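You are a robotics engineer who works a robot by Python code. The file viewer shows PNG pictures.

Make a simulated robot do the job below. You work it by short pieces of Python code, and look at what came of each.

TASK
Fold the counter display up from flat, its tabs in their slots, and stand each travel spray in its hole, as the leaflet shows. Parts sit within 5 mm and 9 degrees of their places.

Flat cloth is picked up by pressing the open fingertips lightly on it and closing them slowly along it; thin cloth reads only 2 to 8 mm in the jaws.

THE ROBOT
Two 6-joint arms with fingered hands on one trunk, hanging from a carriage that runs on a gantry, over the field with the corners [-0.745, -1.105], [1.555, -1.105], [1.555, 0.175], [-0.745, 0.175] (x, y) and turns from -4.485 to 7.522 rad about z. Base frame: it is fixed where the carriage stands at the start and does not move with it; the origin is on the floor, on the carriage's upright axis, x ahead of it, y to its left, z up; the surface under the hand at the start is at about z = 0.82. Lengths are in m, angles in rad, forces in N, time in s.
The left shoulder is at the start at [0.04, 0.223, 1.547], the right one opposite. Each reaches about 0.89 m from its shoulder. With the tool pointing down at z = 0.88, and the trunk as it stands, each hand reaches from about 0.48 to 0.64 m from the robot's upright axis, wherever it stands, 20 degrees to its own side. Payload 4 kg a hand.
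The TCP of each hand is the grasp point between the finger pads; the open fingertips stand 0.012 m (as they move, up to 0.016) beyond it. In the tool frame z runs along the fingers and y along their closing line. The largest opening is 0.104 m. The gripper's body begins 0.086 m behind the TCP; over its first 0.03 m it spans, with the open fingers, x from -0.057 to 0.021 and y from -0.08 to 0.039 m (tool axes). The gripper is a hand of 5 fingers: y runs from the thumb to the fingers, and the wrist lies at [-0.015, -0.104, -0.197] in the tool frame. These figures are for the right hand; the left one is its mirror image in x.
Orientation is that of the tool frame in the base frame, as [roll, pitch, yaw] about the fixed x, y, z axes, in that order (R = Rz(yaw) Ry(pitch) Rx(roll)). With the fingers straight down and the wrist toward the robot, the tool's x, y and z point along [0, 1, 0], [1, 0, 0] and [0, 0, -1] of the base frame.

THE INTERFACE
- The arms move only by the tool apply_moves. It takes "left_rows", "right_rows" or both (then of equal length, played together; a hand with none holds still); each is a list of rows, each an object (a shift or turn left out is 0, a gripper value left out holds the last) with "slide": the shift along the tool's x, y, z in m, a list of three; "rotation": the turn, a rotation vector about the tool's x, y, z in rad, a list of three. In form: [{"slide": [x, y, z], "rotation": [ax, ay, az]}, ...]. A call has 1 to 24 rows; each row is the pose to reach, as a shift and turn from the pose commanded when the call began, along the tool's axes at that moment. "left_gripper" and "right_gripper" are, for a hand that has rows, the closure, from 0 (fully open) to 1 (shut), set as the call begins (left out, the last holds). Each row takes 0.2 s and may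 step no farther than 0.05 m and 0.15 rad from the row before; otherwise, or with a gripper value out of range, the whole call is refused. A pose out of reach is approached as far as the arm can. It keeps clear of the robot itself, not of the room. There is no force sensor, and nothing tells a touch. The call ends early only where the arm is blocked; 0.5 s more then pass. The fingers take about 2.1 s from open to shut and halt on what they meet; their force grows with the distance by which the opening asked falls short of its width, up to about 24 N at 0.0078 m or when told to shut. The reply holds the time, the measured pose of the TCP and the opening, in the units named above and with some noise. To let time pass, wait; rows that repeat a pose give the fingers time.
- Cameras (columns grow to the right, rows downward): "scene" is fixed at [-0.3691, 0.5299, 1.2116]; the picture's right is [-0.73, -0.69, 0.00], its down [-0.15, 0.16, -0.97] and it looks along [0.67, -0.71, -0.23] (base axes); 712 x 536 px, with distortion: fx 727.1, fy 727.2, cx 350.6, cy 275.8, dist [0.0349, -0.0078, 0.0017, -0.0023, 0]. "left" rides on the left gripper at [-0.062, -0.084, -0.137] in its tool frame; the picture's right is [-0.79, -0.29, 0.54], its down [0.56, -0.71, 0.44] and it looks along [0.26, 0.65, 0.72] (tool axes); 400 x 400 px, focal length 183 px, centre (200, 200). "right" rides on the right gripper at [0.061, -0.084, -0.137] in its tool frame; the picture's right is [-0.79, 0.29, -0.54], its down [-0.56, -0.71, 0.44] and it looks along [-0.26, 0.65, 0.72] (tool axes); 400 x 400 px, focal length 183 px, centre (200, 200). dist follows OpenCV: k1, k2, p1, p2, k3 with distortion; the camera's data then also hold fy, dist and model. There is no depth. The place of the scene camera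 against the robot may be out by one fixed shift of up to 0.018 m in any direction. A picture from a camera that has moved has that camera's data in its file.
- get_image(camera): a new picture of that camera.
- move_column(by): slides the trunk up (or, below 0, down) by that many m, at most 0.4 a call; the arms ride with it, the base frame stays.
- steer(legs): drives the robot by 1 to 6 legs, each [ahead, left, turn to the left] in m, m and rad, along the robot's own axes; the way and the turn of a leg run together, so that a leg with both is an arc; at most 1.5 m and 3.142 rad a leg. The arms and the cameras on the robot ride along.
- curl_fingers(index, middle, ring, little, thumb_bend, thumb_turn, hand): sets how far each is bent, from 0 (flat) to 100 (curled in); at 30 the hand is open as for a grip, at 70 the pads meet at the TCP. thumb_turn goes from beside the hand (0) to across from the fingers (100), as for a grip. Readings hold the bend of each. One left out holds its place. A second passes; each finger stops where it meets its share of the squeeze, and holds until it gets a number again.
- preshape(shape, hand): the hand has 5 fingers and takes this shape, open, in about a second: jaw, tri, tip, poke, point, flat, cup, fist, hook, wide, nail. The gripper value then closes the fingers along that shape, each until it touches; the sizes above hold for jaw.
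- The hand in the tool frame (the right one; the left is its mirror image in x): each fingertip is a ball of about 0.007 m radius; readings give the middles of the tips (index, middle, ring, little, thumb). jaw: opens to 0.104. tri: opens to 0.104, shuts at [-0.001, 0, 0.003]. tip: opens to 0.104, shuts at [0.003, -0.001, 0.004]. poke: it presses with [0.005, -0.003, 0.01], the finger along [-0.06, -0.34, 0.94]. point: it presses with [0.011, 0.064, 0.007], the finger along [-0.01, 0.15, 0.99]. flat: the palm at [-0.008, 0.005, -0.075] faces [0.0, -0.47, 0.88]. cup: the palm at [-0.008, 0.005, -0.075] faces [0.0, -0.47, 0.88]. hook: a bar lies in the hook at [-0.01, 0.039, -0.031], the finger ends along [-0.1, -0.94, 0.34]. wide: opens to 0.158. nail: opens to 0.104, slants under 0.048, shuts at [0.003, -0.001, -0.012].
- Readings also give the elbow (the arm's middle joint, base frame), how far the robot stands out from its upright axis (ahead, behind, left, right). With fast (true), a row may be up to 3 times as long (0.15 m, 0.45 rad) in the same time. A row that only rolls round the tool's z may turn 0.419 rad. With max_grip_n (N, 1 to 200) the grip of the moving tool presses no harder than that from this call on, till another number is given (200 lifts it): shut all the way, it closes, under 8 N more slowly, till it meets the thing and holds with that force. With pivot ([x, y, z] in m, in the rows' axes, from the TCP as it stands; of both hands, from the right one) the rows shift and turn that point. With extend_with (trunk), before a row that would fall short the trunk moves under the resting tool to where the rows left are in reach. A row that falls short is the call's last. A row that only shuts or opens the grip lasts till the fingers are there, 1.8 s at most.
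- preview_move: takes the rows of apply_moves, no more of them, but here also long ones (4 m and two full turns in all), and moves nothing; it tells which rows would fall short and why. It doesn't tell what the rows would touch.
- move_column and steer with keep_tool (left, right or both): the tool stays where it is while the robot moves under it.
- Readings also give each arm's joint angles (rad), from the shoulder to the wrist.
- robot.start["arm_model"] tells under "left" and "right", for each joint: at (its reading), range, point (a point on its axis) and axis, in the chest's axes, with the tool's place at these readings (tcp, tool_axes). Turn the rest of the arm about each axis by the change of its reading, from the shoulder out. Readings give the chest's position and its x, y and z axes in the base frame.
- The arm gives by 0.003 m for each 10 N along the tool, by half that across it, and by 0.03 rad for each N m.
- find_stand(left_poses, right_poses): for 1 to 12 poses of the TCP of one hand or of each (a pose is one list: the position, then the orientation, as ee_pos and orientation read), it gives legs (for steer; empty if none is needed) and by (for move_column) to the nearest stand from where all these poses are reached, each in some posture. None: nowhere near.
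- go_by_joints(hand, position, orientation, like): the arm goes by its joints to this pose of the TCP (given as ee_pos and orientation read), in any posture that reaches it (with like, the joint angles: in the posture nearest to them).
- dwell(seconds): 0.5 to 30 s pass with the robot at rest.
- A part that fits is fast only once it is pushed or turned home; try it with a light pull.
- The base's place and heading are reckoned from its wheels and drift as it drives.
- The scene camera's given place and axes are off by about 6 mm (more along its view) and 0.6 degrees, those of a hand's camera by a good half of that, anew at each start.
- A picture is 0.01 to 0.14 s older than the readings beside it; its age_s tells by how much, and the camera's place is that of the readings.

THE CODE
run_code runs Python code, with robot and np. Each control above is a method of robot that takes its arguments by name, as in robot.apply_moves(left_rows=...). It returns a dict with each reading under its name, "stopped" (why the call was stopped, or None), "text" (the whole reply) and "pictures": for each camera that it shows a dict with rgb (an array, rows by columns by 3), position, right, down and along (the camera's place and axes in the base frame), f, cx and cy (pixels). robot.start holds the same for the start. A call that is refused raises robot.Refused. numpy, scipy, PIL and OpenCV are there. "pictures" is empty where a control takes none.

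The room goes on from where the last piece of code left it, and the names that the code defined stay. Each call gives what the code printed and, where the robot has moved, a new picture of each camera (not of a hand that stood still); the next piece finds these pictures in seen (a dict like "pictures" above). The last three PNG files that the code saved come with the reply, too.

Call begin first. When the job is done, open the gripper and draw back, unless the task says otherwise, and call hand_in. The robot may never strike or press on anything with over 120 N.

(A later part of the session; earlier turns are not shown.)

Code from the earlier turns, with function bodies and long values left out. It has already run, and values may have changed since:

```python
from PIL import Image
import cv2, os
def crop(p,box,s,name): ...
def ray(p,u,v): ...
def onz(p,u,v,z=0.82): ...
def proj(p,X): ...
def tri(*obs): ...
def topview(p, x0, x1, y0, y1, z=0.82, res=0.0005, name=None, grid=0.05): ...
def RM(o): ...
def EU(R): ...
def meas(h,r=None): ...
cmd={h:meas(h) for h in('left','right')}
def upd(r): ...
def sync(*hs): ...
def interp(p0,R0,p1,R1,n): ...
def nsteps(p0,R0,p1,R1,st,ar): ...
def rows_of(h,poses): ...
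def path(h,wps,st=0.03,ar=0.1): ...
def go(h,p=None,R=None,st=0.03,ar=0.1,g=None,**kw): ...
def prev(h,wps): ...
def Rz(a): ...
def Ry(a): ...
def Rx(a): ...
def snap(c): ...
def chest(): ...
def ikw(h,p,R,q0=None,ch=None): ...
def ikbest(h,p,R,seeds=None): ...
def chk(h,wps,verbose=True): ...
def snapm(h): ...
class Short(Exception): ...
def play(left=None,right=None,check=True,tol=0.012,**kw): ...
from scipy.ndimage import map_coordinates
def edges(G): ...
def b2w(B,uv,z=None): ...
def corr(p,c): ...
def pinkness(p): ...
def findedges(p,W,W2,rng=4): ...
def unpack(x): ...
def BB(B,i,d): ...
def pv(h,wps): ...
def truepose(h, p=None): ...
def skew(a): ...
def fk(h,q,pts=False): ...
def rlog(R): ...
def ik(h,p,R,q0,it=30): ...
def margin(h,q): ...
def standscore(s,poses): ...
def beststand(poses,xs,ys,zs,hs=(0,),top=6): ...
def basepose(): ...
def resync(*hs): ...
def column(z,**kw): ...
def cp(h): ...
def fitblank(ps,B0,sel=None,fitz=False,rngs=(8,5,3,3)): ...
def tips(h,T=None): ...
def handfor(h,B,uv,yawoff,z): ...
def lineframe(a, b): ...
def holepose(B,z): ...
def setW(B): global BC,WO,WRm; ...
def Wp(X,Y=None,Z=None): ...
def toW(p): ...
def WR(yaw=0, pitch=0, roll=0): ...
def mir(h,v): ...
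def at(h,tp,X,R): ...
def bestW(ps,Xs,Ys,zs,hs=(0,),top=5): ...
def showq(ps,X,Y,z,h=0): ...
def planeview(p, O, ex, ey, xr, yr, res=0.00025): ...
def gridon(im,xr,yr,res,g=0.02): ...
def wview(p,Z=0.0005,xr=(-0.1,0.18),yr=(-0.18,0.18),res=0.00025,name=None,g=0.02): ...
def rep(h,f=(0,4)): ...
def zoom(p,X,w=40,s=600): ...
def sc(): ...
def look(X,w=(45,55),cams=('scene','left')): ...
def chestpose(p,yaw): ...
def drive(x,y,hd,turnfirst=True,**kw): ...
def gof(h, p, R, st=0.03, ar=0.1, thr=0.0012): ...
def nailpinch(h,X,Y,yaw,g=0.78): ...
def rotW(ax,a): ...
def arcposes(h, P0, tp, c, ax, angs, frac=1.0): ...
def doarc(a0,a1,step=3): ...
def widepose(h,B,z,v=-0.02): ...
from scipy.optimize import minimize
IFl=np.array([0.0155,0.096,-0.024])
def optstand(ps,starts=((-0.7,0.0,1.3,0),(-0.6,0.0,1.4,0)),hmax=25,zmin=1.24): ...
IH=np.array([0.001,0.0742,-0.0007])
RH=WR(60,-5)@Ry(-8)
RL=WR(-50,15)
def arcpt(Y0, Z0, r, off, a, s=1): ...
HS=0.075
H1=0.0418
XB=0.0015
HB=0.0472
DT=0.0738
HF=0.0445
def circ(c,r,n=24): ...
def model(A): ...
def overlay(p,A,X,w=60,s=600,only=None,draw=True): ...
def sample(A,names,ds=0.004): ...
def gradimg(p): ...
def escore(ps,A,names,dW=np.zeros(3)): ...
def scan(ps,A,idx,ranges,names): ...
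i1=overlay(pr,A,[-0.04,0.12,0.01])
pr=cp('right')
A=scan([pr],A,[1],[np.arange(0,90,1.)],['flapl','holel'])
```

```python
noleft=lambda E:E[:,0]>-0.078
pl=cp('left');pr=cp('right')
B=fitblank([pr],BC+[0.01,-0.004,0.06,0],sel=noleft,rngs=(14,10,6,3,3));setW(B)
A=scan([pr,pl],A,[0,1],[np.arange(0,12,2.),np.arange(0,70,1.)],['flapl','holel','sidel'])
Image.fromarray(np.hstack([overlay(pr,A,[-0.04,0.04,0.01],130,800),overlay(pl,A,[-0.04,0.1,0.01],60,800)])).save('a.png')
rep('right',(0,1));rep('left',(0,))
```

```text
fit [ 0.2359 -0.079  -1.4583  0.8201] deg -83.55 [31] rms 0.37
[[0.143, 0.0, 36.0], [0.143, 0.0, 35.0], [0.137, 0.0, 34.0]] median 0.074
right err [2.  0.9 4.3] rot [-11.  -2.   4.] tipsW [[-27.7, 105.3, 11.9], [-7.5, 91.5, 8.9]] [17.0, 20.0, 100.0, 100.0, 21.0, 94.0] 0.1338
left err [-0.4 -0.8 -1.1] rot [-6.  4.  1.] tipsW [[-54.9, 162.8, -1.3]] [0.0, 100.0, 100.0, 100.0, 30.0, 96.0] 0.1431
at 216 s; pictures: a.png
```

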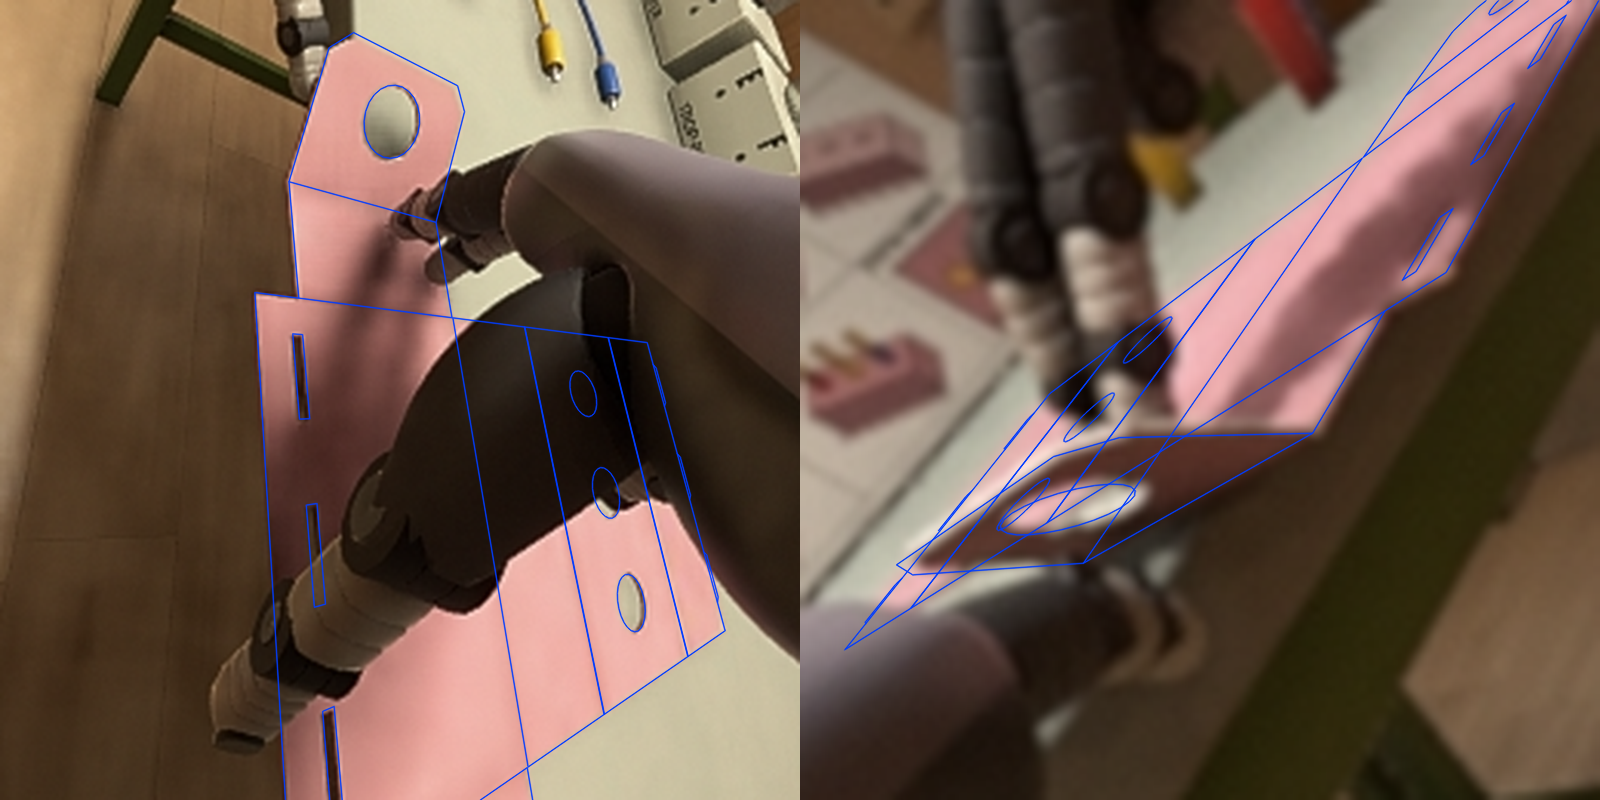

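```python
RH=WR(55,-5)@Ry(-8);RL=WR(-52,15)
go('left',*at('left',IFl,[-0.075,0.16,-0.016],RL),st=0.01)
go('right',cmd['right'][0]+[0,0,0.02],st=0.006)
def hold(h,X,Y,R,depth=0.0035,hover=0.022):
    gof(h,*at(h,IH,[X,Y,hover],R))
    go(h,*at(h,IH,[X,Y,0.010],R),st=0.008)
    go(h,*at(h,IH,[X,Y,depth],R),st=0.004);rep(h,(0,1))
upd(robot.curl_fingers(hand='right',index=20,middle=20))
hold('right',-0.024,0.03,RH)
pr=cp('right');B=fitblank([pr],BC,sel=noleft);setW(B)
gof('left',*at('left',IFl,[-0.075,0.125,-0.016],RL))
go('left',*at('left',IFl,[-0.057,0.107,-0.016],RL),st=0.01)
Xf=lambda a:np.interp(a,[35,60],[-0.057,-0.033])
play(left=[at('left',IFl,[Xf(a)]+arcpt(HS,0,0.032,0.008,a),RL) for a in doarc(-10,40,4)]);rep('left',(0,));rep('right',(0,1))
pr=cp('right');pl=cp('left');B=fitblank([pr],BC,sel=noleft);setW(B)
A=scan([pr,pl],A,[0,1],[np.arange(10,60,2.),np.arange(24,50,2.)],['flapl','holel','sidel'])
Image.fromarray(np.hstack([overlay(pr,A,[-0.04,0.08,0.02],90,800),overlay(pl,A,[-0.04,0.1,0.02],70,800)])).save('a.png')
```

```text
right err [-1.1  0.2  3.9] rot [-10.  -3.  -0.] tipsW [[-35.4, 36.2, 9.6], [-14.2, 26.2, 8.8]] [20.0, 20.0, 100.0, 100.0, 21.0, 94.0] 0.1298
fit [ 0.234  -0.081  -1.4457  0.8201] deg -82.83 [18] rms 0.38
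left err [-0.7 -0.4 -0.9] rot [ 6. -2.  1.] tipsW [[-52.4, 102.5, 17.1]] [0.0, 100.0, 100.0, 100.0, 30.0, 96.0] 0.1476
right err [ 1.1 -0.   2.8] rot [-11.  -2.   2.] tipsW [[-30.1, 39.7, 9.9], [-9.3, 27.5, 6.9]] [18.0, 19.0, 100.0, 100.0, 21.0, 94.0] 0.1316
fit [ 0.236  -0.0817 -1.4533  0.8201] deg -83.27 [17] rms 0.38
[[0.148, 42.0, 46.0], [0.148, 42.0, 44.0], [0.147, 40.0, 48.0]] median 0.058
at 229 s; pictures: scene, right, left, a.png
```

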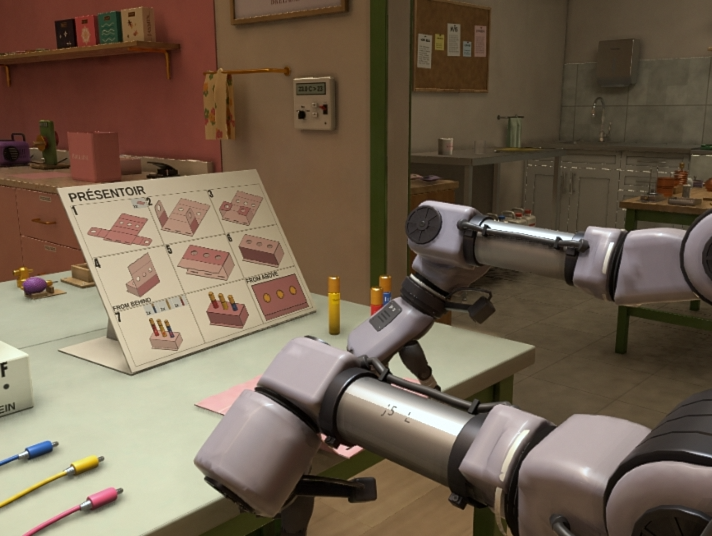

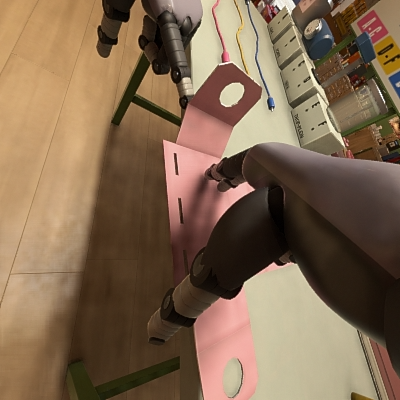

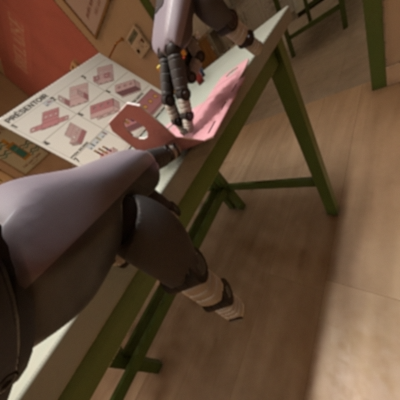

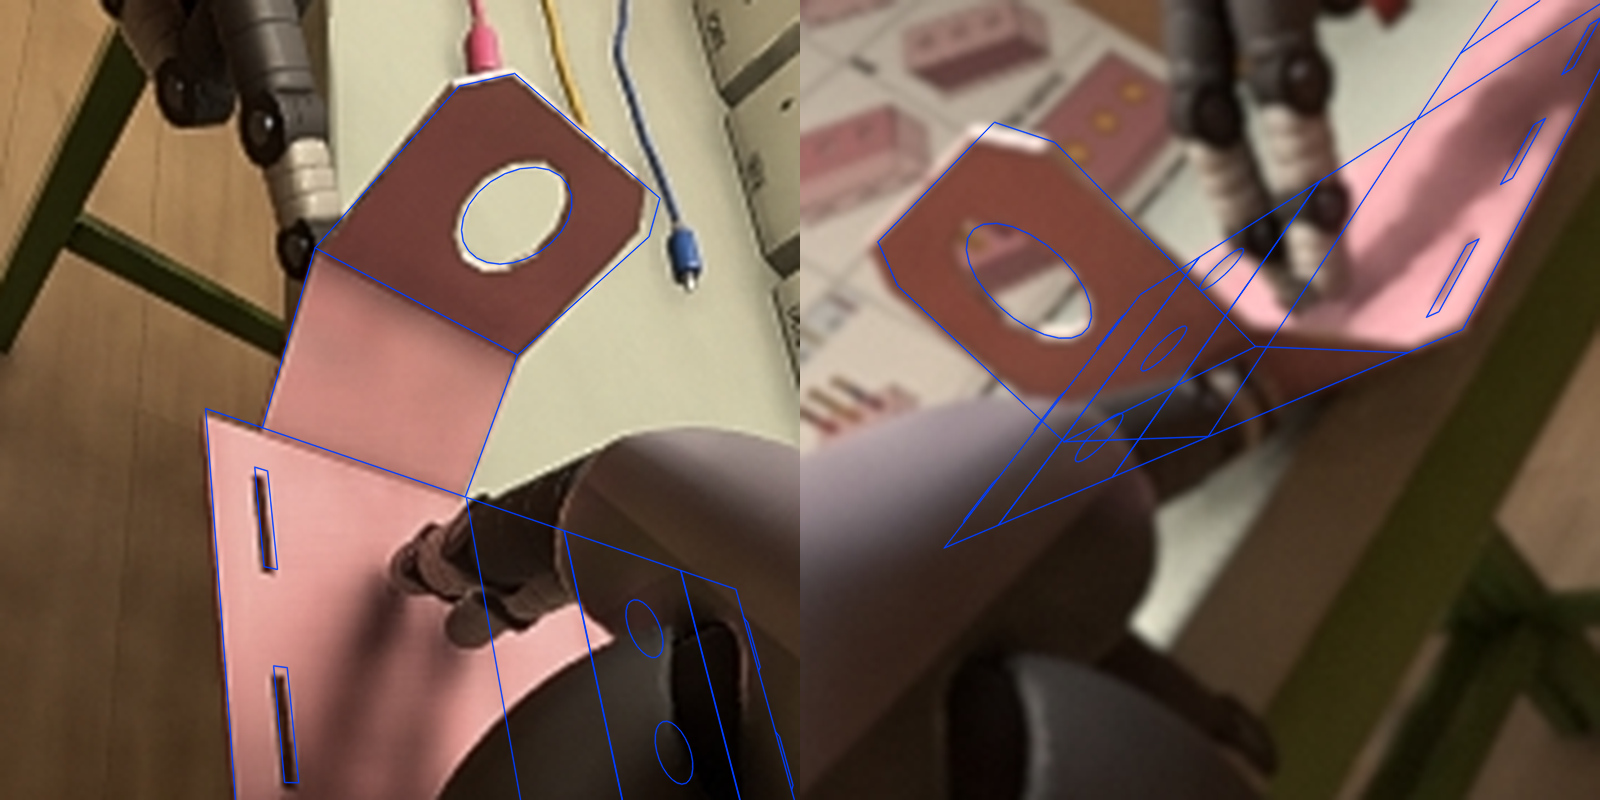

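```python
def fitall(ps,A,idx,names,base=True,sig=None):
    # refine angles (and the base pose) on the edge score
    def f(x):
        a=np.array(A,float);a[list(idx)]=x[:len(idx)]
        return -escore(ps,a,names,np.array([x[-3]*1e-3,x[-2]*1e-3,np.radians(x[-1])]) if base else np.zeros(3))
    x0=np.r_[np.array(A,float)[list(idx)],np.zeros(3)]
    best=None
    for sc_ in(2.5,-2.5,1.0):
        r=minimize(f,x0 if best is None else best.x,method='Nelder-Mead',options=dict(initial_simplex=np.vstack([x0 if best is None else best.x]*(len(x0)+1))+np.vstack([np.zeros(len(x0)),np.eye(len(x0))*sc_*np.r_[np.ones(len(idx)),.6,.6,.4]]),maxfev=150,xatol=0.1,fatol=1e-4))
        if best is None or r.fun<best.fun: best=r
    x=best.x;a=np.array(A,float);a[list(idx)]=x[:len(idx)]
    if base:
        o=Wp(x[-3]*1e-3,x[-2]*1e-3,0);setW([o[0],o[1],BC[2]+np.radians(x[-1]),BC[3]])
    print('score %.3f'%-best.fun,'A',a.round(1),'dW',x[-3:].round(1),'B',BC[:2],'%.1f'%np.degrees(BC[2]))
    return a
BASE=['base','slot-1','slot0','slot1']
play(left=[at('left',IFl,[Xf(a)]+arcpt(HS,0,0.032,0.008,a),RL) for a in doarc(40,80,4)]);rep('left',(0,));rep('right',(0,1))
pr=cp('right');pl=cp('left')
A=scan([pr,pl],A,[0,1],[np.arange(60,100,2.),np.arange(30,56,2.)],['flapl','holel','sidel']);A=fitall([pr],A,[0,1],BASE+['flapl','holel','sidel'])
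i1=np.hstack([overlay(pr,A,[-0.04,0.06,0.03],100,600),overlay(pl,A,[-0.04,0.08,0.03],70,600)])
play(left=[at('left',IFl,[-0.04]+arcpt(HS,0,0.034,0.008,a),RL) for a in doarc(80,55,5)]+[at('left',IFl,[-0.05,0.125,0.025],RL)]);rep('left',(0,))
pr=cp('right');pl=cp('left')
A=scan([pr,pl],A,[0,1],[np.arange(30,80,2.),np.arange(30,56,2.)],['flapl','holel','sidel']);A=fitall([pr],A,[0,1],BASE+['flapl','holel','sidel'])
Image.fromarray(np.vstack([i1,np.hstack([overlay(pr,A,[-0.04,0.06,0.03],100,600),overlay(pl,A,[-0.04,0.08,0.03],70,600)])])).save('a.png')
```

```text
left err [0.6 1.9 0.4] rot [ 3. -2. -1.] tipsW [[-31.2, 87.7, 36.4]] [0.0, 100.0, 100.0, 100.0, 30.0, 96.0] 0.1484
right err [0.8 1.2 4.7] rot [-15.  -1.  -1.] tipsW [[-33.9, 38.4, 9.8], [-13.1, 29.1, 7.8]] [20.0, 20.0, 100.0, 100.0, 21.0, 94.0] 0.1286
[[0.144, 84.0, 36.0], [0.14, 86.0, 32.0], [0.137, 86.0, 30.0]] median 0.071
score 0.091 A [81.7 38.1  0.   0.   0.   0.   0. ] dW [-0.3 -1.9  0.4] B [ 0.236  -0.0837] -82.9
left err [-2.4 -1.  -1.6] rot [ 1. -4.  1.] tipsW [[-52.8, 124.8, 21.9]] [2.0, 100.0, 100.0, 100.0, 30.0, 96.0] 0.1418
[[0.13, 42.0, 40.0], [0.13, 42.0, 42.0], [0.127, 42.0, 44.0]] median 0.072
score 0.090 A [43.5 41.   0.   0.   0.   0.   0. ] dW [3.9 1.2 3.1] B [ 0.2397 -0.0819] -79.8
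at 233 s; pictures: scene, left, a.png
```

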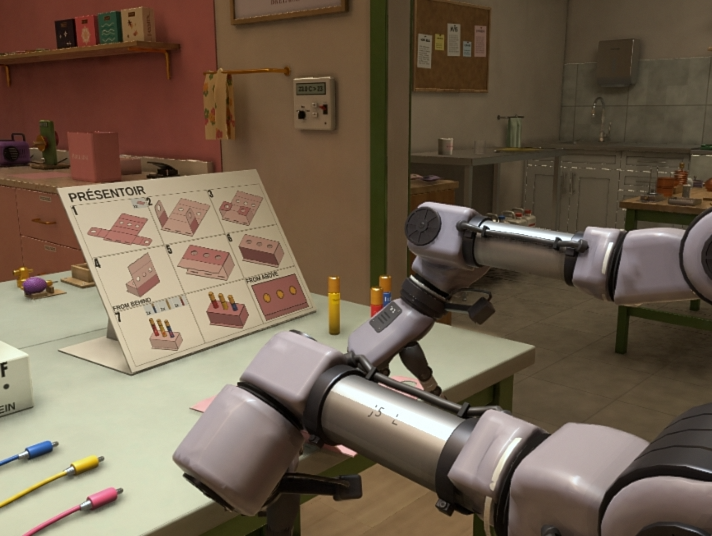

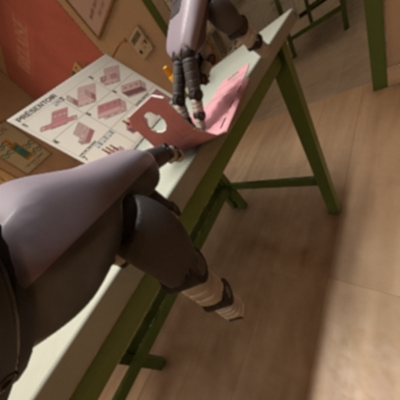

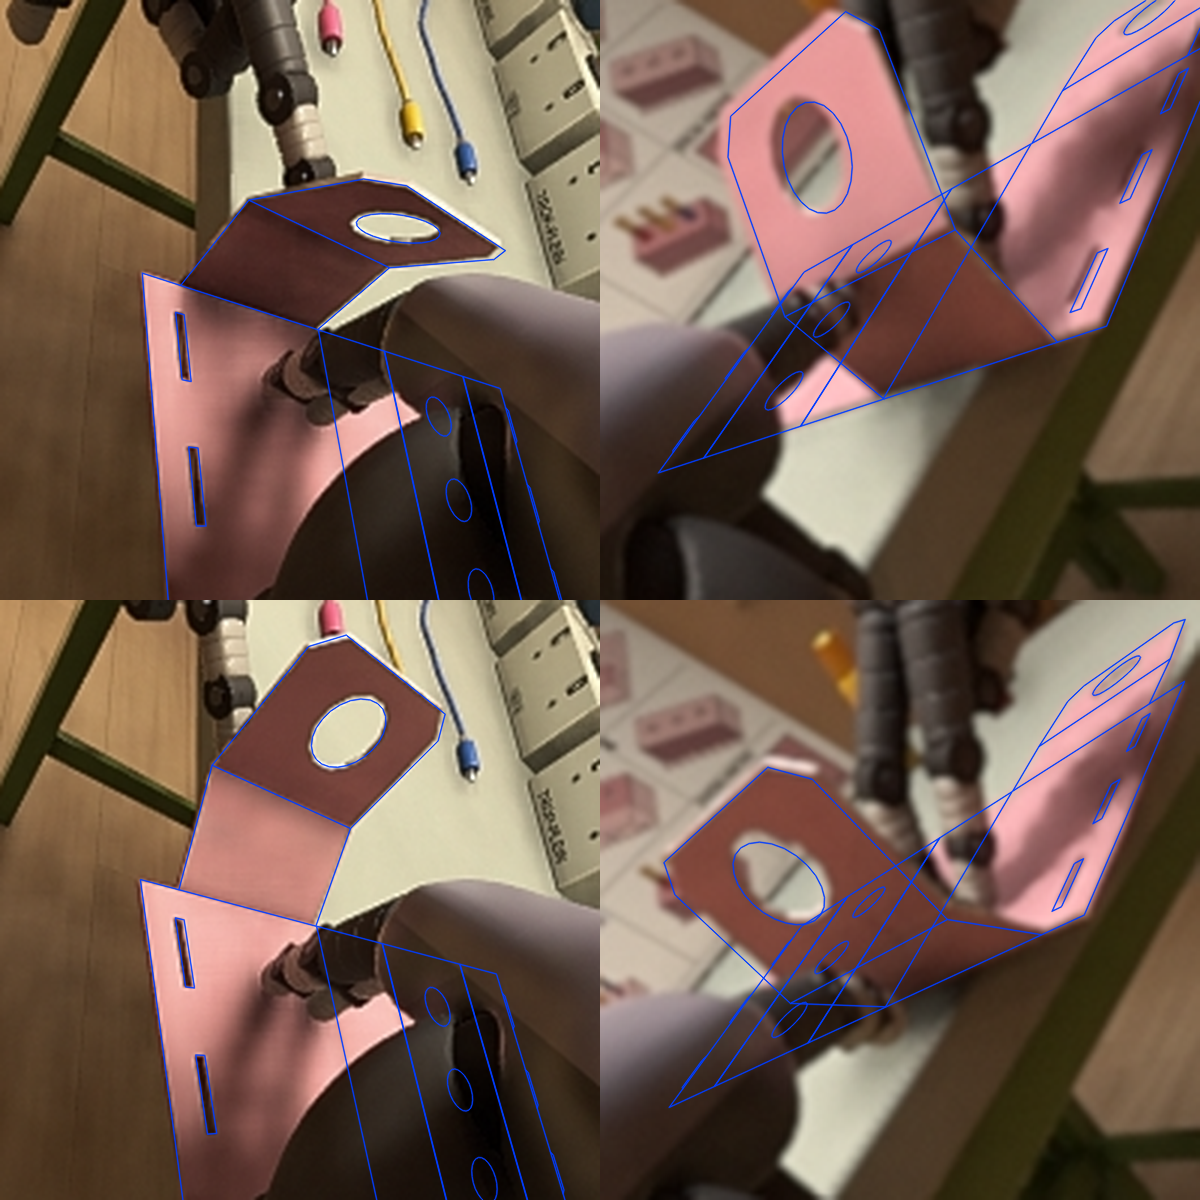

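```python
RH=WR(50,-5)@Ry(-8);RL=WR(-58,10)
go('right',cmd['right'][0]+[0,0,0.02],st=0.006)
hold('right',-0.032,-0.035,RH,0.003)
NL_=['flapl','holel','sidel']
def measure(idx,ranges,names,cams=('right','left'),fitcams=None,X=(-0.04,0.05,0.03),w=(100,80),base=True):
    global A
    ps=[cp(c) for c in cams]
    if ranges is not None: A=scan(ps,A,idx,ranges,names)
    A=fitall([p for p in ps if fitcams is None or p['h'] in fitcams],A,idx,BASE+names,base)
    return np.hstack([overlay(p,A,X,ww,600) for p,ww in zip(ps,w)])
i0=measure([0,1],None,NL_,fitcams=('right',))
gof('left',*at('left',IFl,[-0.036]+arcpt(HS,0,0.036,0.014,45),RL))
def pushwall(h,a0,a1,X=-0.034,r=0.033):
    s=1 if h=='left' else -1
    play(**{h:[at(h,IFl,[X]+arcpt(HS,0,r,0.008,a,s),RL) for a in doarc(a0,a1,5)]})
pushwall('left',45,120);rep('left',(0,));rep('right',(0,1))
i1=measure([0,1],[np.arange(100,140,2.),np.arange(34,50,2.)],NL_,fitcams=('right',))
pushwall('left',120,55)
i2=measure([0,1],[np.arange(56,100,2.),np.arange(34,50,2.)],NL_,fitcams=('right',))
Image.fromarray(np.vstack([i1,i2])).save('a.png')
```

```text
right off by [ 0.0015 -0.0025  0.0051] 0.011
right err [ 1.6 -1.   3.6] rot [-8. -3.  1.] tipsW [[-40.3, -29.5, 9.5], [-19.6, -40.6, 8.4]] [20.0, 19.0, 100.0, 100.0, 21.0, 94.0] 0.13
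score 0.100 A [43.8 40.6  0.   0.   0.   0.   0. ] dW [-2.8 -5.5  1.1] B [ 0.238  -0.0878] -78.7
left err [2.1 1.1 3. ] rot [-5.  5.  1.] tipsW [[-30.9, 63.7, 41.9]] [0.0, 100.0, 100.0, 100.0, 30.0, 96.0] 0.1481
right err [ 1.7 -2.2  3.3] rot [-5.  0.  1.] tipsW [[-38.4, -25.2, 8.4], [-17.2, -34.9, 9.8]] [21.0, 19.0, 100.0, 100.0, 21.0, 94.0] 0.1296
[[0.089, 112.0, 34.0], [0.086, 114.0, 36.0], [0.086, 114.0, 34.0]] median 0.058
score 0.086 A [113.4  33.5   0.    0.    0.    0.    0. ] dW [ 0.7 -4.3 -0.1] B [ 0.2395 -0.0919] -78.8
left off by [0.0022 0.0026 0.0069] 0.035
[[0.162, 58.0, 42.0], [0.159, 60.0, 40.0], [0.159, 58.0, 44.0]] median 0.065
score 0.101 A [60.  42.6  0.   0.   0.   0.   0. ] dW [-2.4  0.2  0.2] B [ 0.2371 -0.0921] -78.6
at 246 s; pictures: scene, right, left, a.png
```

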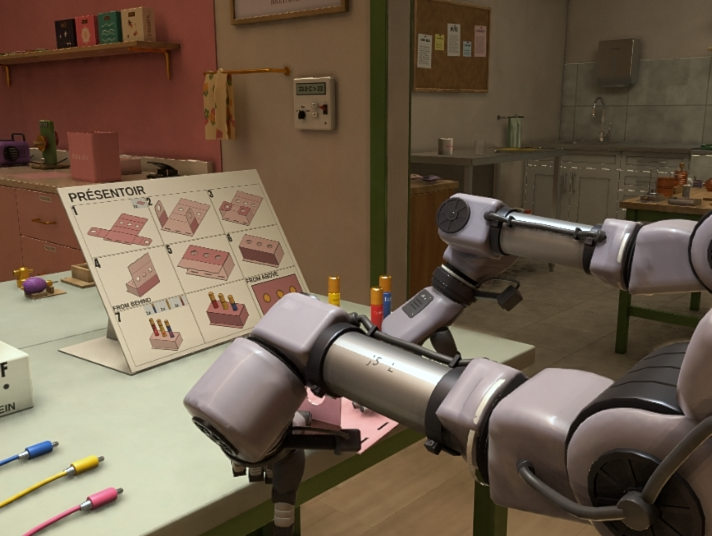

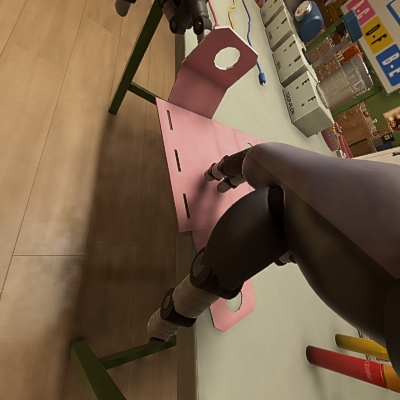

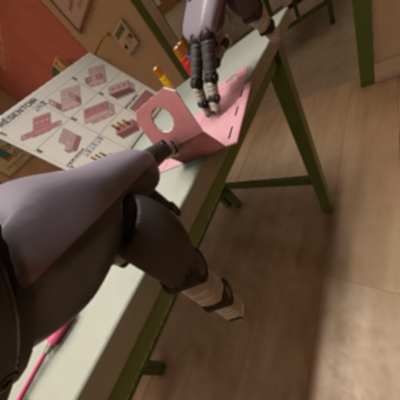

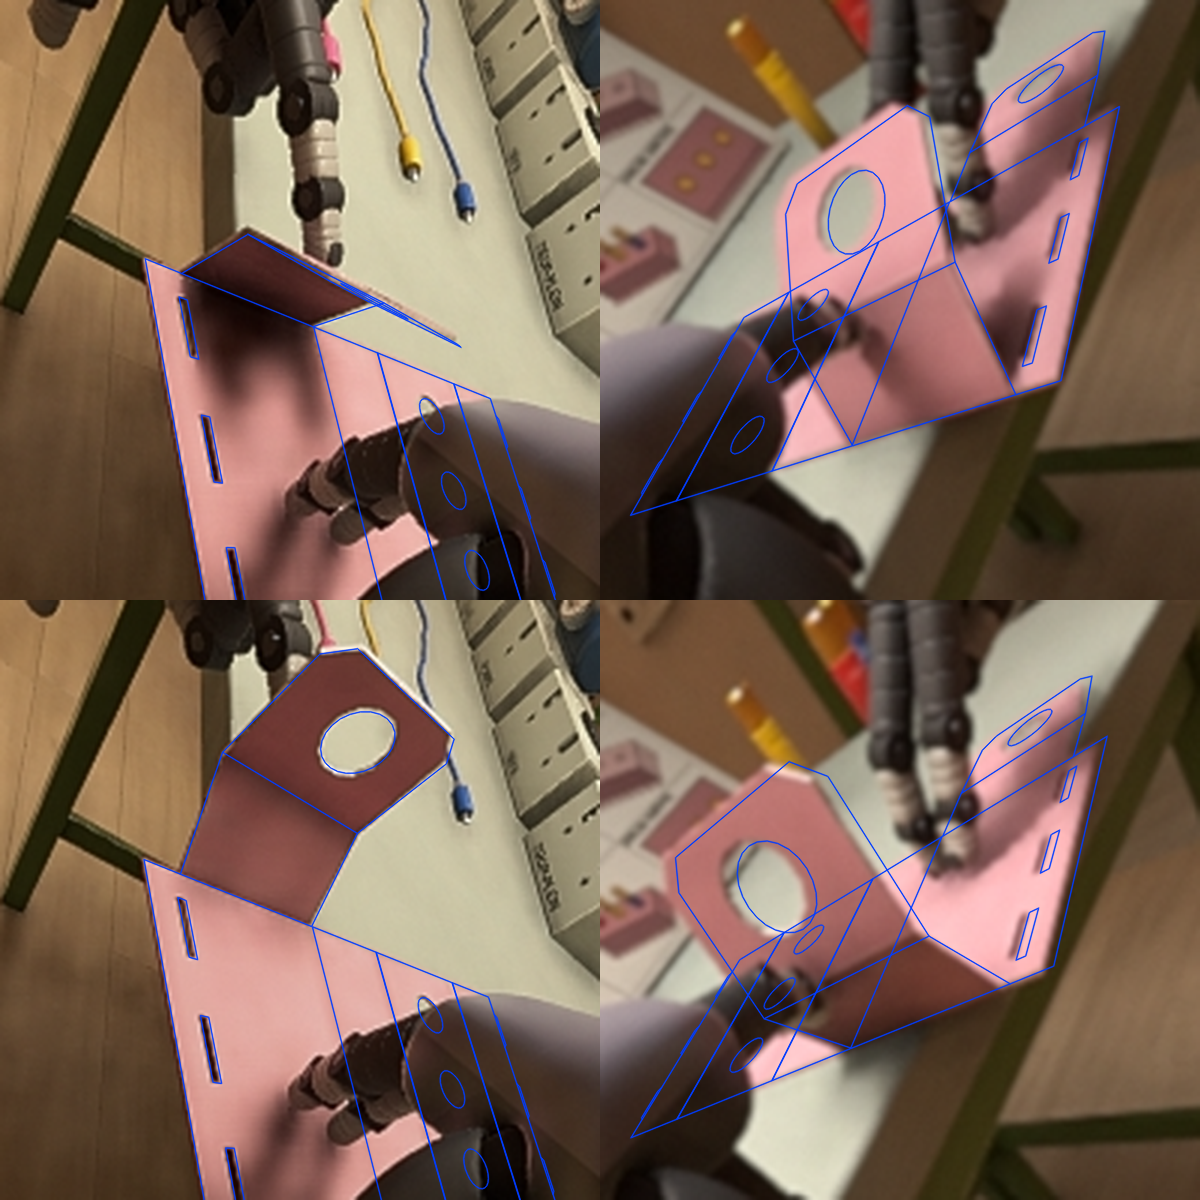

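```python
RL=WR(-50,2)
go('left',*at('left',IFl,[-0.05,0.125,0.035],RL),st=0.01);rep('left',(0,1,2,3))
i0=measure([0,1],[np.arange(50,70,2.),np.arange(34,50,2.)],NL_,fitcams=('right',))
gof('left',*at('left',IFl,[-0.036]+arcpt(HS,0,0.036,0.014,60),RL));rep('left',(0,))
pushwall('left',60,120,r=0.032);rep('left',(0,));rep('right',(0,1))
i1=measure([0,1],[np.arange(100,140,2.),np.arange(34,50,2.)],NL_,fitcams=('right',))
upd(robot.dwell(seconds=25))
i1=measure([0,1],[np.arange(100,140,2.),np.arange(34,50,2.)],NL_,fitcams=('right',))
pushwall('left',120,70);go('left',*at('left',IFl,[-0.045,0.125,0.035],RL),st=0.01);rep('left',(0,))
i2=measure([0,1],[np.arange(50,100,2.),np.arange(34,50,2.)],NL_,fitcams=('right',))
Image.fromarray(np.vstack([i1,i2])).save('a.png')
```

```text
Traceback (most recent call last):
  File "code57", line 3, in <module>
    go('left',*at('left',IFl,[-0.05,0.125,0.035],RL),st=0.01);rep('left',(0,1,2,3))
    ~~^^^^^^^^^^^^^^^^^^^^^^^^^^^^^^^^^^^^^^^^^^^^^^^^^^^^^^^
  File "code3", line 50, in go
    return play(**{h:path(h,[(p,R)],st,ar)},**kw)
  File "code9", line 13, in play
    if 'fall short' in t: raise Short(t)
                          ^^^^^^^^^^^^^^
Short: left hand would fall short: row 3, 4, 5 (row 3: the arm would meet the robot's body; short by 0.008 m and 0.035 rad; another posture of the arm reaches the last pose; with extend_with the robot looks for a place from which the rows are in reach)
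left fingertips at the last pose, as now bent (base frame): [[0.166, 0.02, 0.861], [0.098, 0.107, 0.886], [0.106, 0.12, 0.89], [0.115, 0.134, 0.895], [0.05, 0.128, 0.825]]
at 246 s; pictures: scene
```

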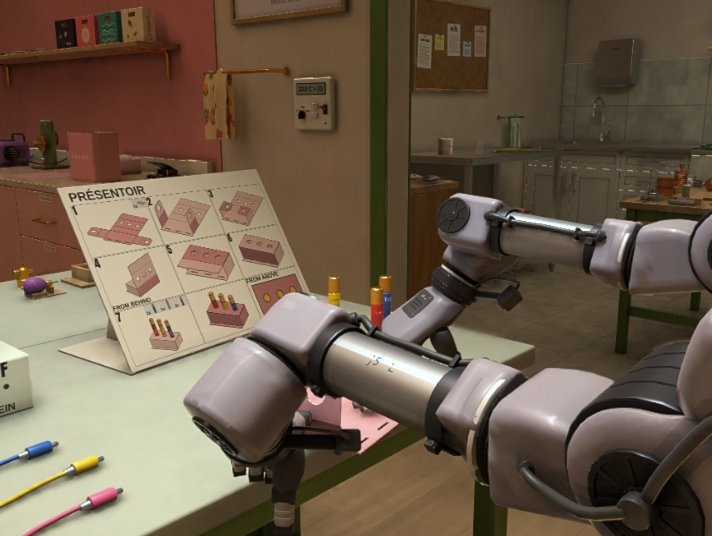

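```python
go('left',cmd['left'][0]+[-0.012,0.025,0.02],st=0.01);rep('left',(0,1,2,3))
i0=measure([0,1],[np.arange(50,70,2.),np.arange(34,50,2.)],NL_,fitcams=('right',))
go('right',cmd['right'][0]+[0,-0.01,0.03],st=0.006)
i1=measure([0,1],[np.arange(50,70,2.),np.arange(34,50,2.)],NL_,fitcams=('right',))
Image.fromarray(i1).save('a.png')
for yawR,yl in((50,-60),(45,-55)):
    ps={'right':[at('right',IH,[-0.03,-0.04,0.008],WR(yawR,-5)),at('right',IH,[-0.03,-0.04,0.05],WR(yawR,-5))],
    'left':[at('left',IFl,[-0.04,0.12,0.035],WR(yl,0)),at('left',IFl,[-0.035,0.06,0.035],WR(yl,0)),at('left',IFl,[-0.035,0.04,0.012],WR(yl,-15))]}
    st=optstand(ps,((-0.7,0.0,1.3,-5),),hmax=11)
```

```text
left off by [-0.0001  0.0042  0.0009] 0.008
left err [0.8 2.8 1.7] rot [ 0.  6. -1.] tipsW [[-36.7, 130.3, 45.4], [-70.5, 235.0, 60.1], [-58.6, 245.1, 63.2], [-46.3, 256.6, 68.2]] [0.0, 100.0, 100.0, 100.0, 30.0, 96.0] 0.1439
[[0.149, 60.0, 44.0], [0.147, 58.0, 46.0], [0.144, 60.0, 42.0]] median 0.089
score 0.099 A [55.8 46.3  0.   0.   0.   0.   0. ] dW [-1.2 -3.8  0.6] B [ 0.2367 -0.0961] -78.0
[[0.164, 56.0, 42.0], [0.163, 58.0, 40.0], [0.161, 56.0, 44.0]] median 0.102
score 0.104 A [57.5 44.1  0.   0.   0.   0.   0. ] dW [0.4 1.8 0.4] B [ 0.2367 -0.0943] -77.6
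margin 0.13 W [-0.727  0.07   1.304 -0.058] stand [-0.489 -0.183  1.304  6.631]
margin 0.12 W [-0.738  0.073  1.31  -0.059] stand [-0.499 -0.182  1.31   6.586]
at 249 s; pictures: scene, right, left, a.png
```

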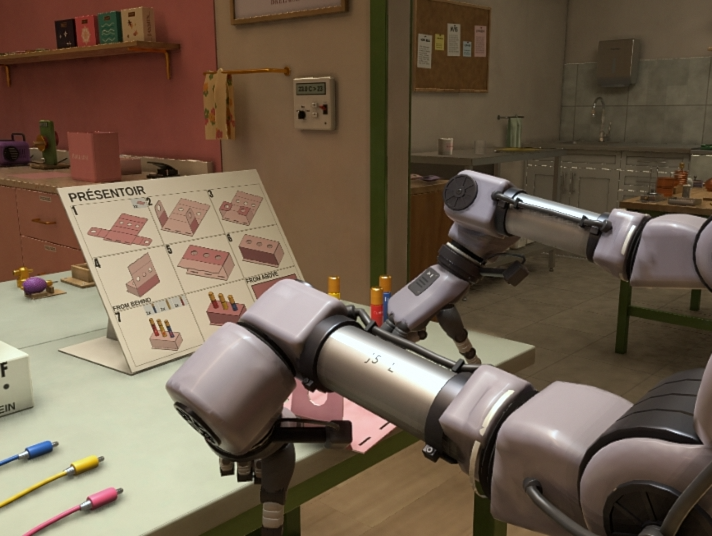

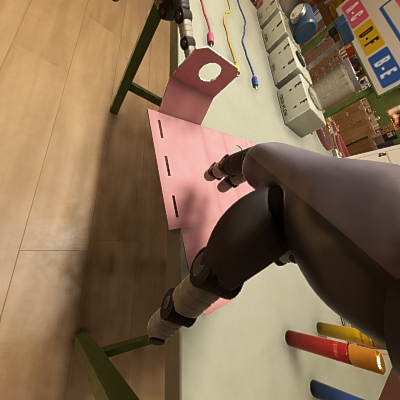

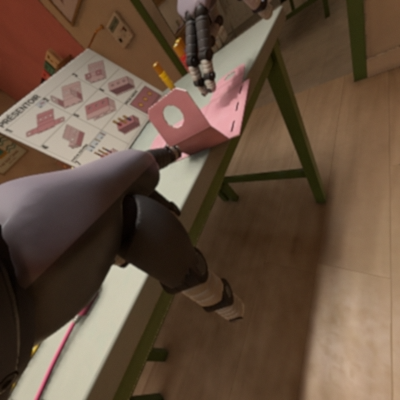

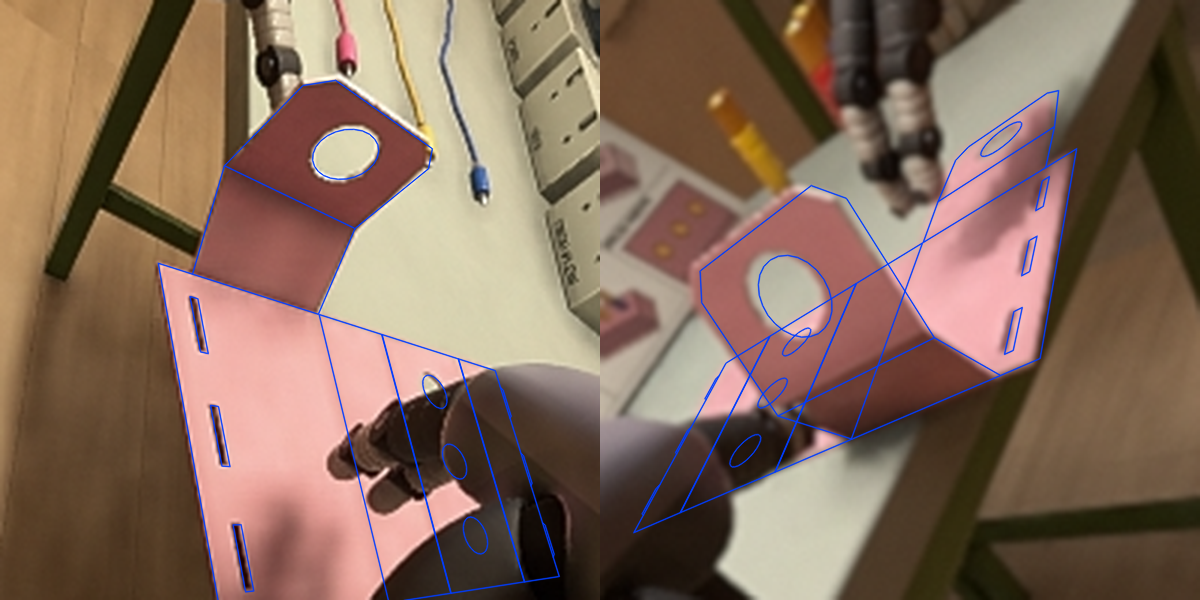

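```python
go('left',cmd['left'][0]+[-0.01,0.02,0.0])
play(left=path('left',[(cmd['left'][0]+[0,0.02,0.10],None)]),right=path('right',[(cmd['right'][0]+[0,0.0,0.06],None)]))
drive(-0.487,-0.17,6.6);column(1.305)
RH=WR(50,-5)@Ry(-8);RL=WR(-58,0)
go('left',*at('left',IFl,[-0.045,0.14,0.14],RL))
play(left=path('left',[at('left',IFl,[-0.045,0.135,0.04],RL)]),right=path('right',[at('right',IH,[-0.03,-0.04,0.05],RH)]))
i1=measure([0,1],None,NL_)
Image.fromarray(i1).save('a.png')
```

```text
right off by [ 0.0012 -0.0038  0.0016] 0.002
base [-0.4869 -0.1654  0.1104] [-0.4869, -0.1654, 1.3223]
left off by [-0.0053  0.0021 -0.002 ] 0.004
score 0.180 A [59.3 39.8  0.   0.   0.   0.   0. ] dW [ 1.1 -0.1 -0.1] B [ 0.2378 -0.0942] -77.6
at 258 s; pictures: scene, right, left, a.png
```

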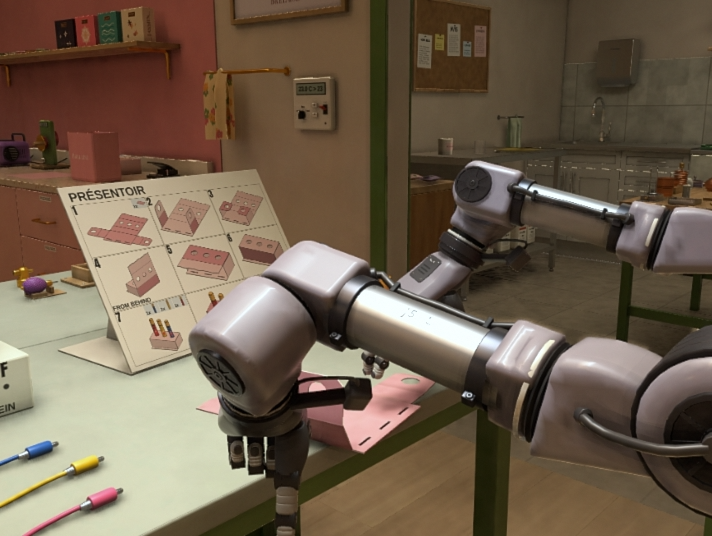

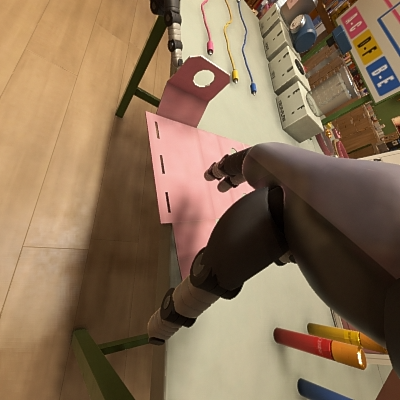

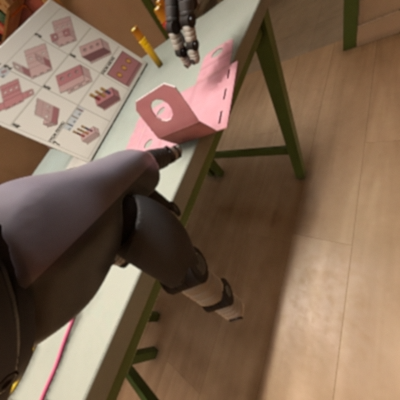

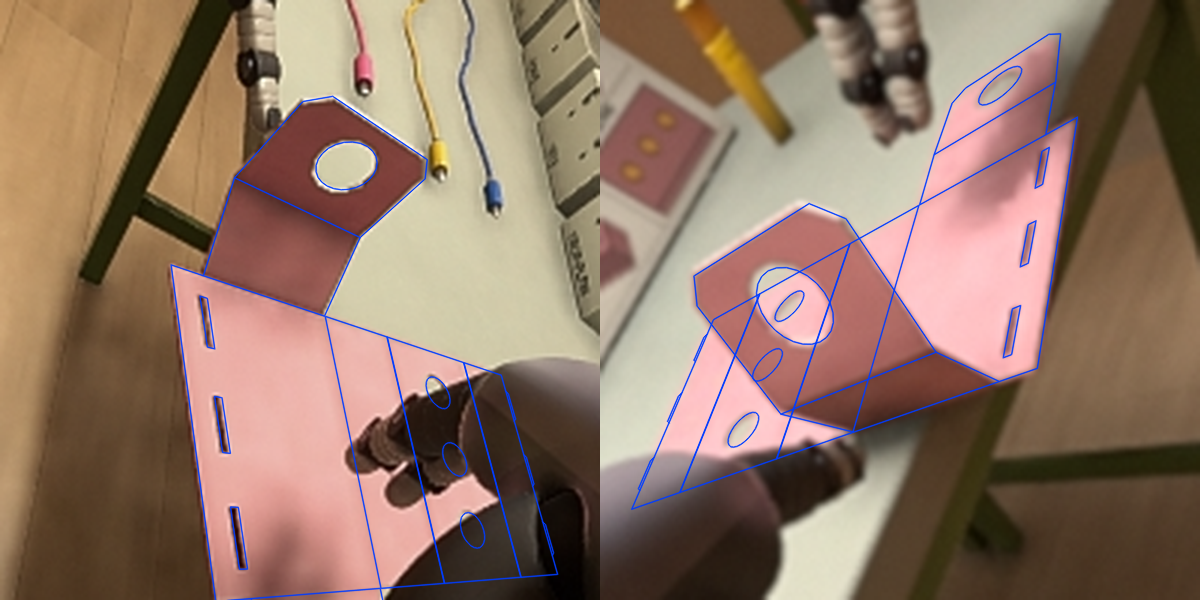

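```python
hold('right',-0.032,-0.04,RH,0.003)
gof('left',*at('left',IFl,[-0.036]+arcpt(HS,0,0.038,0.014,62),RL));rep('left',(0,))
pushwall('left',62,120,r=0.032);rep('left',(0,));rep('right',(0,1))
i1=measure([0,1],[np.arange(100,140,2.),np.arange(34,50,2.)],NL_)
upd(robot.dwell(seconds=25))
i1=measure([0,1],None,NL_)
pushwall('left',120,70);go('left',*at('left',IFl,[-0.042,0.125,0.035],RL),st=0.01);rep('left',(0,))
i2=measure([0,1],[np.arange(50,100,2.),np.arange(34,50,2.)],NL_)
Image.fromarray(np.vstack([i1,i2])).save('a.png')
```

```text
right off by [ 0.0024 -0.0005  0.0036] 0.02
right err [ 2.5 -1.1  4.4] rot [-15.  -8.   1.] tipsW [[-39.6, -35.0, 11.1], [-19.7, -45.5, 8.9]] [21.0, 20.0, 100.0, 100.0, 21.0, 94.0] 0.1302
left err [-1.9  1.4  0.8] rot [-3. -1. -1.] tipsW [[-37.3, 104.7, 30.1]] [0.0, 100.0, 100.0, 100.0, 30.0, 96.0] 0.1453
left err [ 0.  -1.3 -0.4] rot [-4.  0. -1.] tipsW [[-32.5, 62.4, 35.1]] [0.0, 100.0, 100.0, 100.0, 30.0, 96.0] 0.1469
right err [ 3.3 -1.   3.5] rot [-15.  -7.   2.] tipsW [[-38.1, -34.0, 8.9], [-19.2, -45.7, 8.3]] [19.0, 20.0, 100.0, 100.0, 21.0, 94.0] 0.1309
[[0.109, 120.0, 38.0], [0.106, 120.0, 36.0], [0.106, 122.0, 34.0]] median 0.062
score 0.141 A [121.3  35.6   0.    0.    0.    0.    0. ] dW [2.2 0.5 0.2] B [ 0.2399 -0.0932] -77.4
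score 0.137 A [123.4  33.9   0.    0.    0.    0.    0. ] dW [-0.3  0.1  0.2] B [ 0.2396 -0.0931] -77.2
left err [ 0.3 -0.8 -0.4] rot [3. 1. 1.] tipsW [[-41.7, 124.2, 35.4]] [0.0, 100.0, 100.0, 100.0, 30.0, 96.0] 0.1435
[[0.159, 94.0, 40.0], [0.156, 96.0, 36.0], [0.155, 92.0, 42.0]] median 0.067
score 0.163 A [98.  34.4  0.   0.   0.   0.   0. ] dW [1.3 2.3 0. ] B [ 0.2403 -0.0907] -77.2
at 295 s; pictures: scene, right, left, a.png
```

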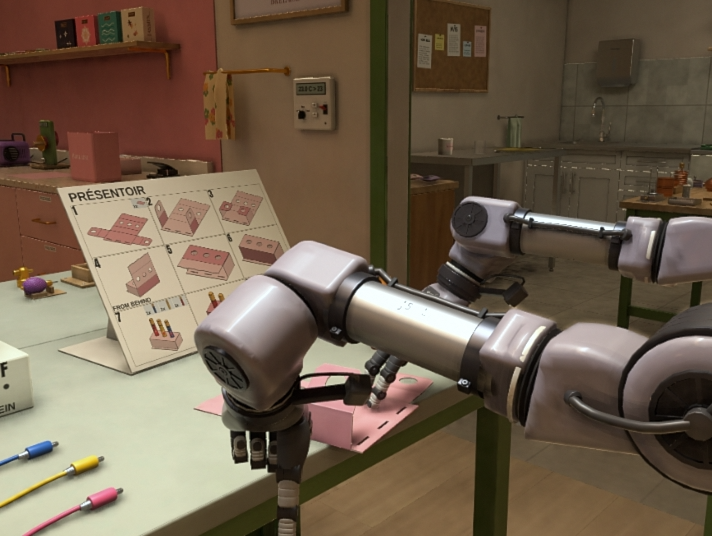

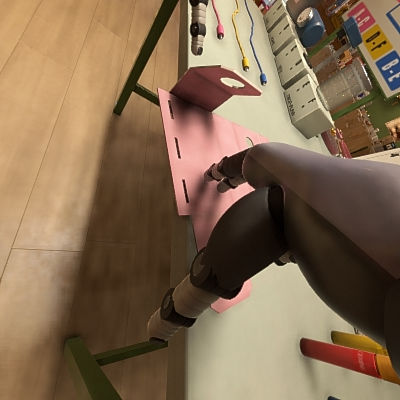

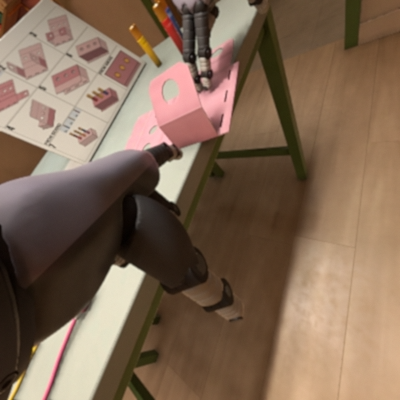

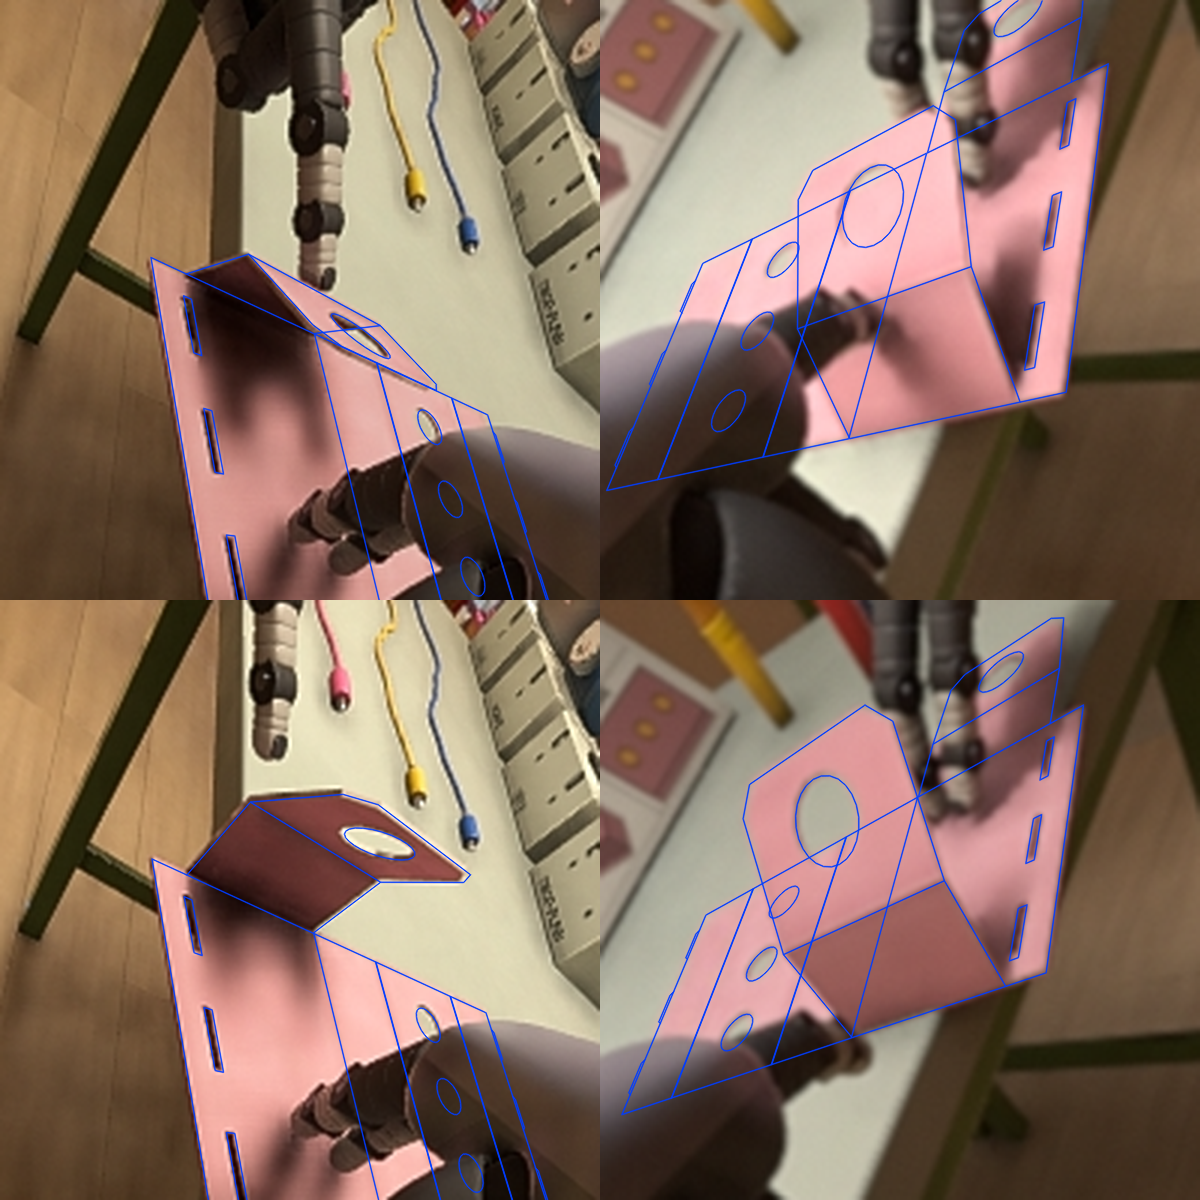

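```python
for t in(5,10,30):
    upd(robot.dwell(seconds=t))
    i2=measure([0,1],[np.arange(70,104,2.),np.arange(30,46,2.)],NL_)
Image.fromarray(i2).save('a.png')
```

```text
[[0.154, 100.0, 34.0], [0.15, 98.0, 38.0], [0.147, 100.0, 36.0]] median 0.071
score 0.158 A [95.7 39.2  0.   0.   0.   0.   0. ] dW [-0.8 -2.8 -0.2] B [ 0.2402 -0.0936] -77.5
[[0.163, 94.0, 40.0], [0.157, 92.0, 44.0], [0.156, 96.0, 38.0]] median 0.077
score 0.167 A [97.4 35.6  0.   0.   0.   0.   0. ] dW [0.7 1.9 0.2] B [ 0.2404 -0.0916] -77.3
[[0.156, 98.0, 36.0], [0.153, 100.0, 34.0], [0.152, 98.0, 38.0]] median 0.074
score 0.162 A [97.4 36.6  0.   0.   0.   0.   0. ] dW [-0.  -1.1 -0.2] B [ 0.2407 -0.0926] -77.4
at 340 s; pictures: scene, a.png
```

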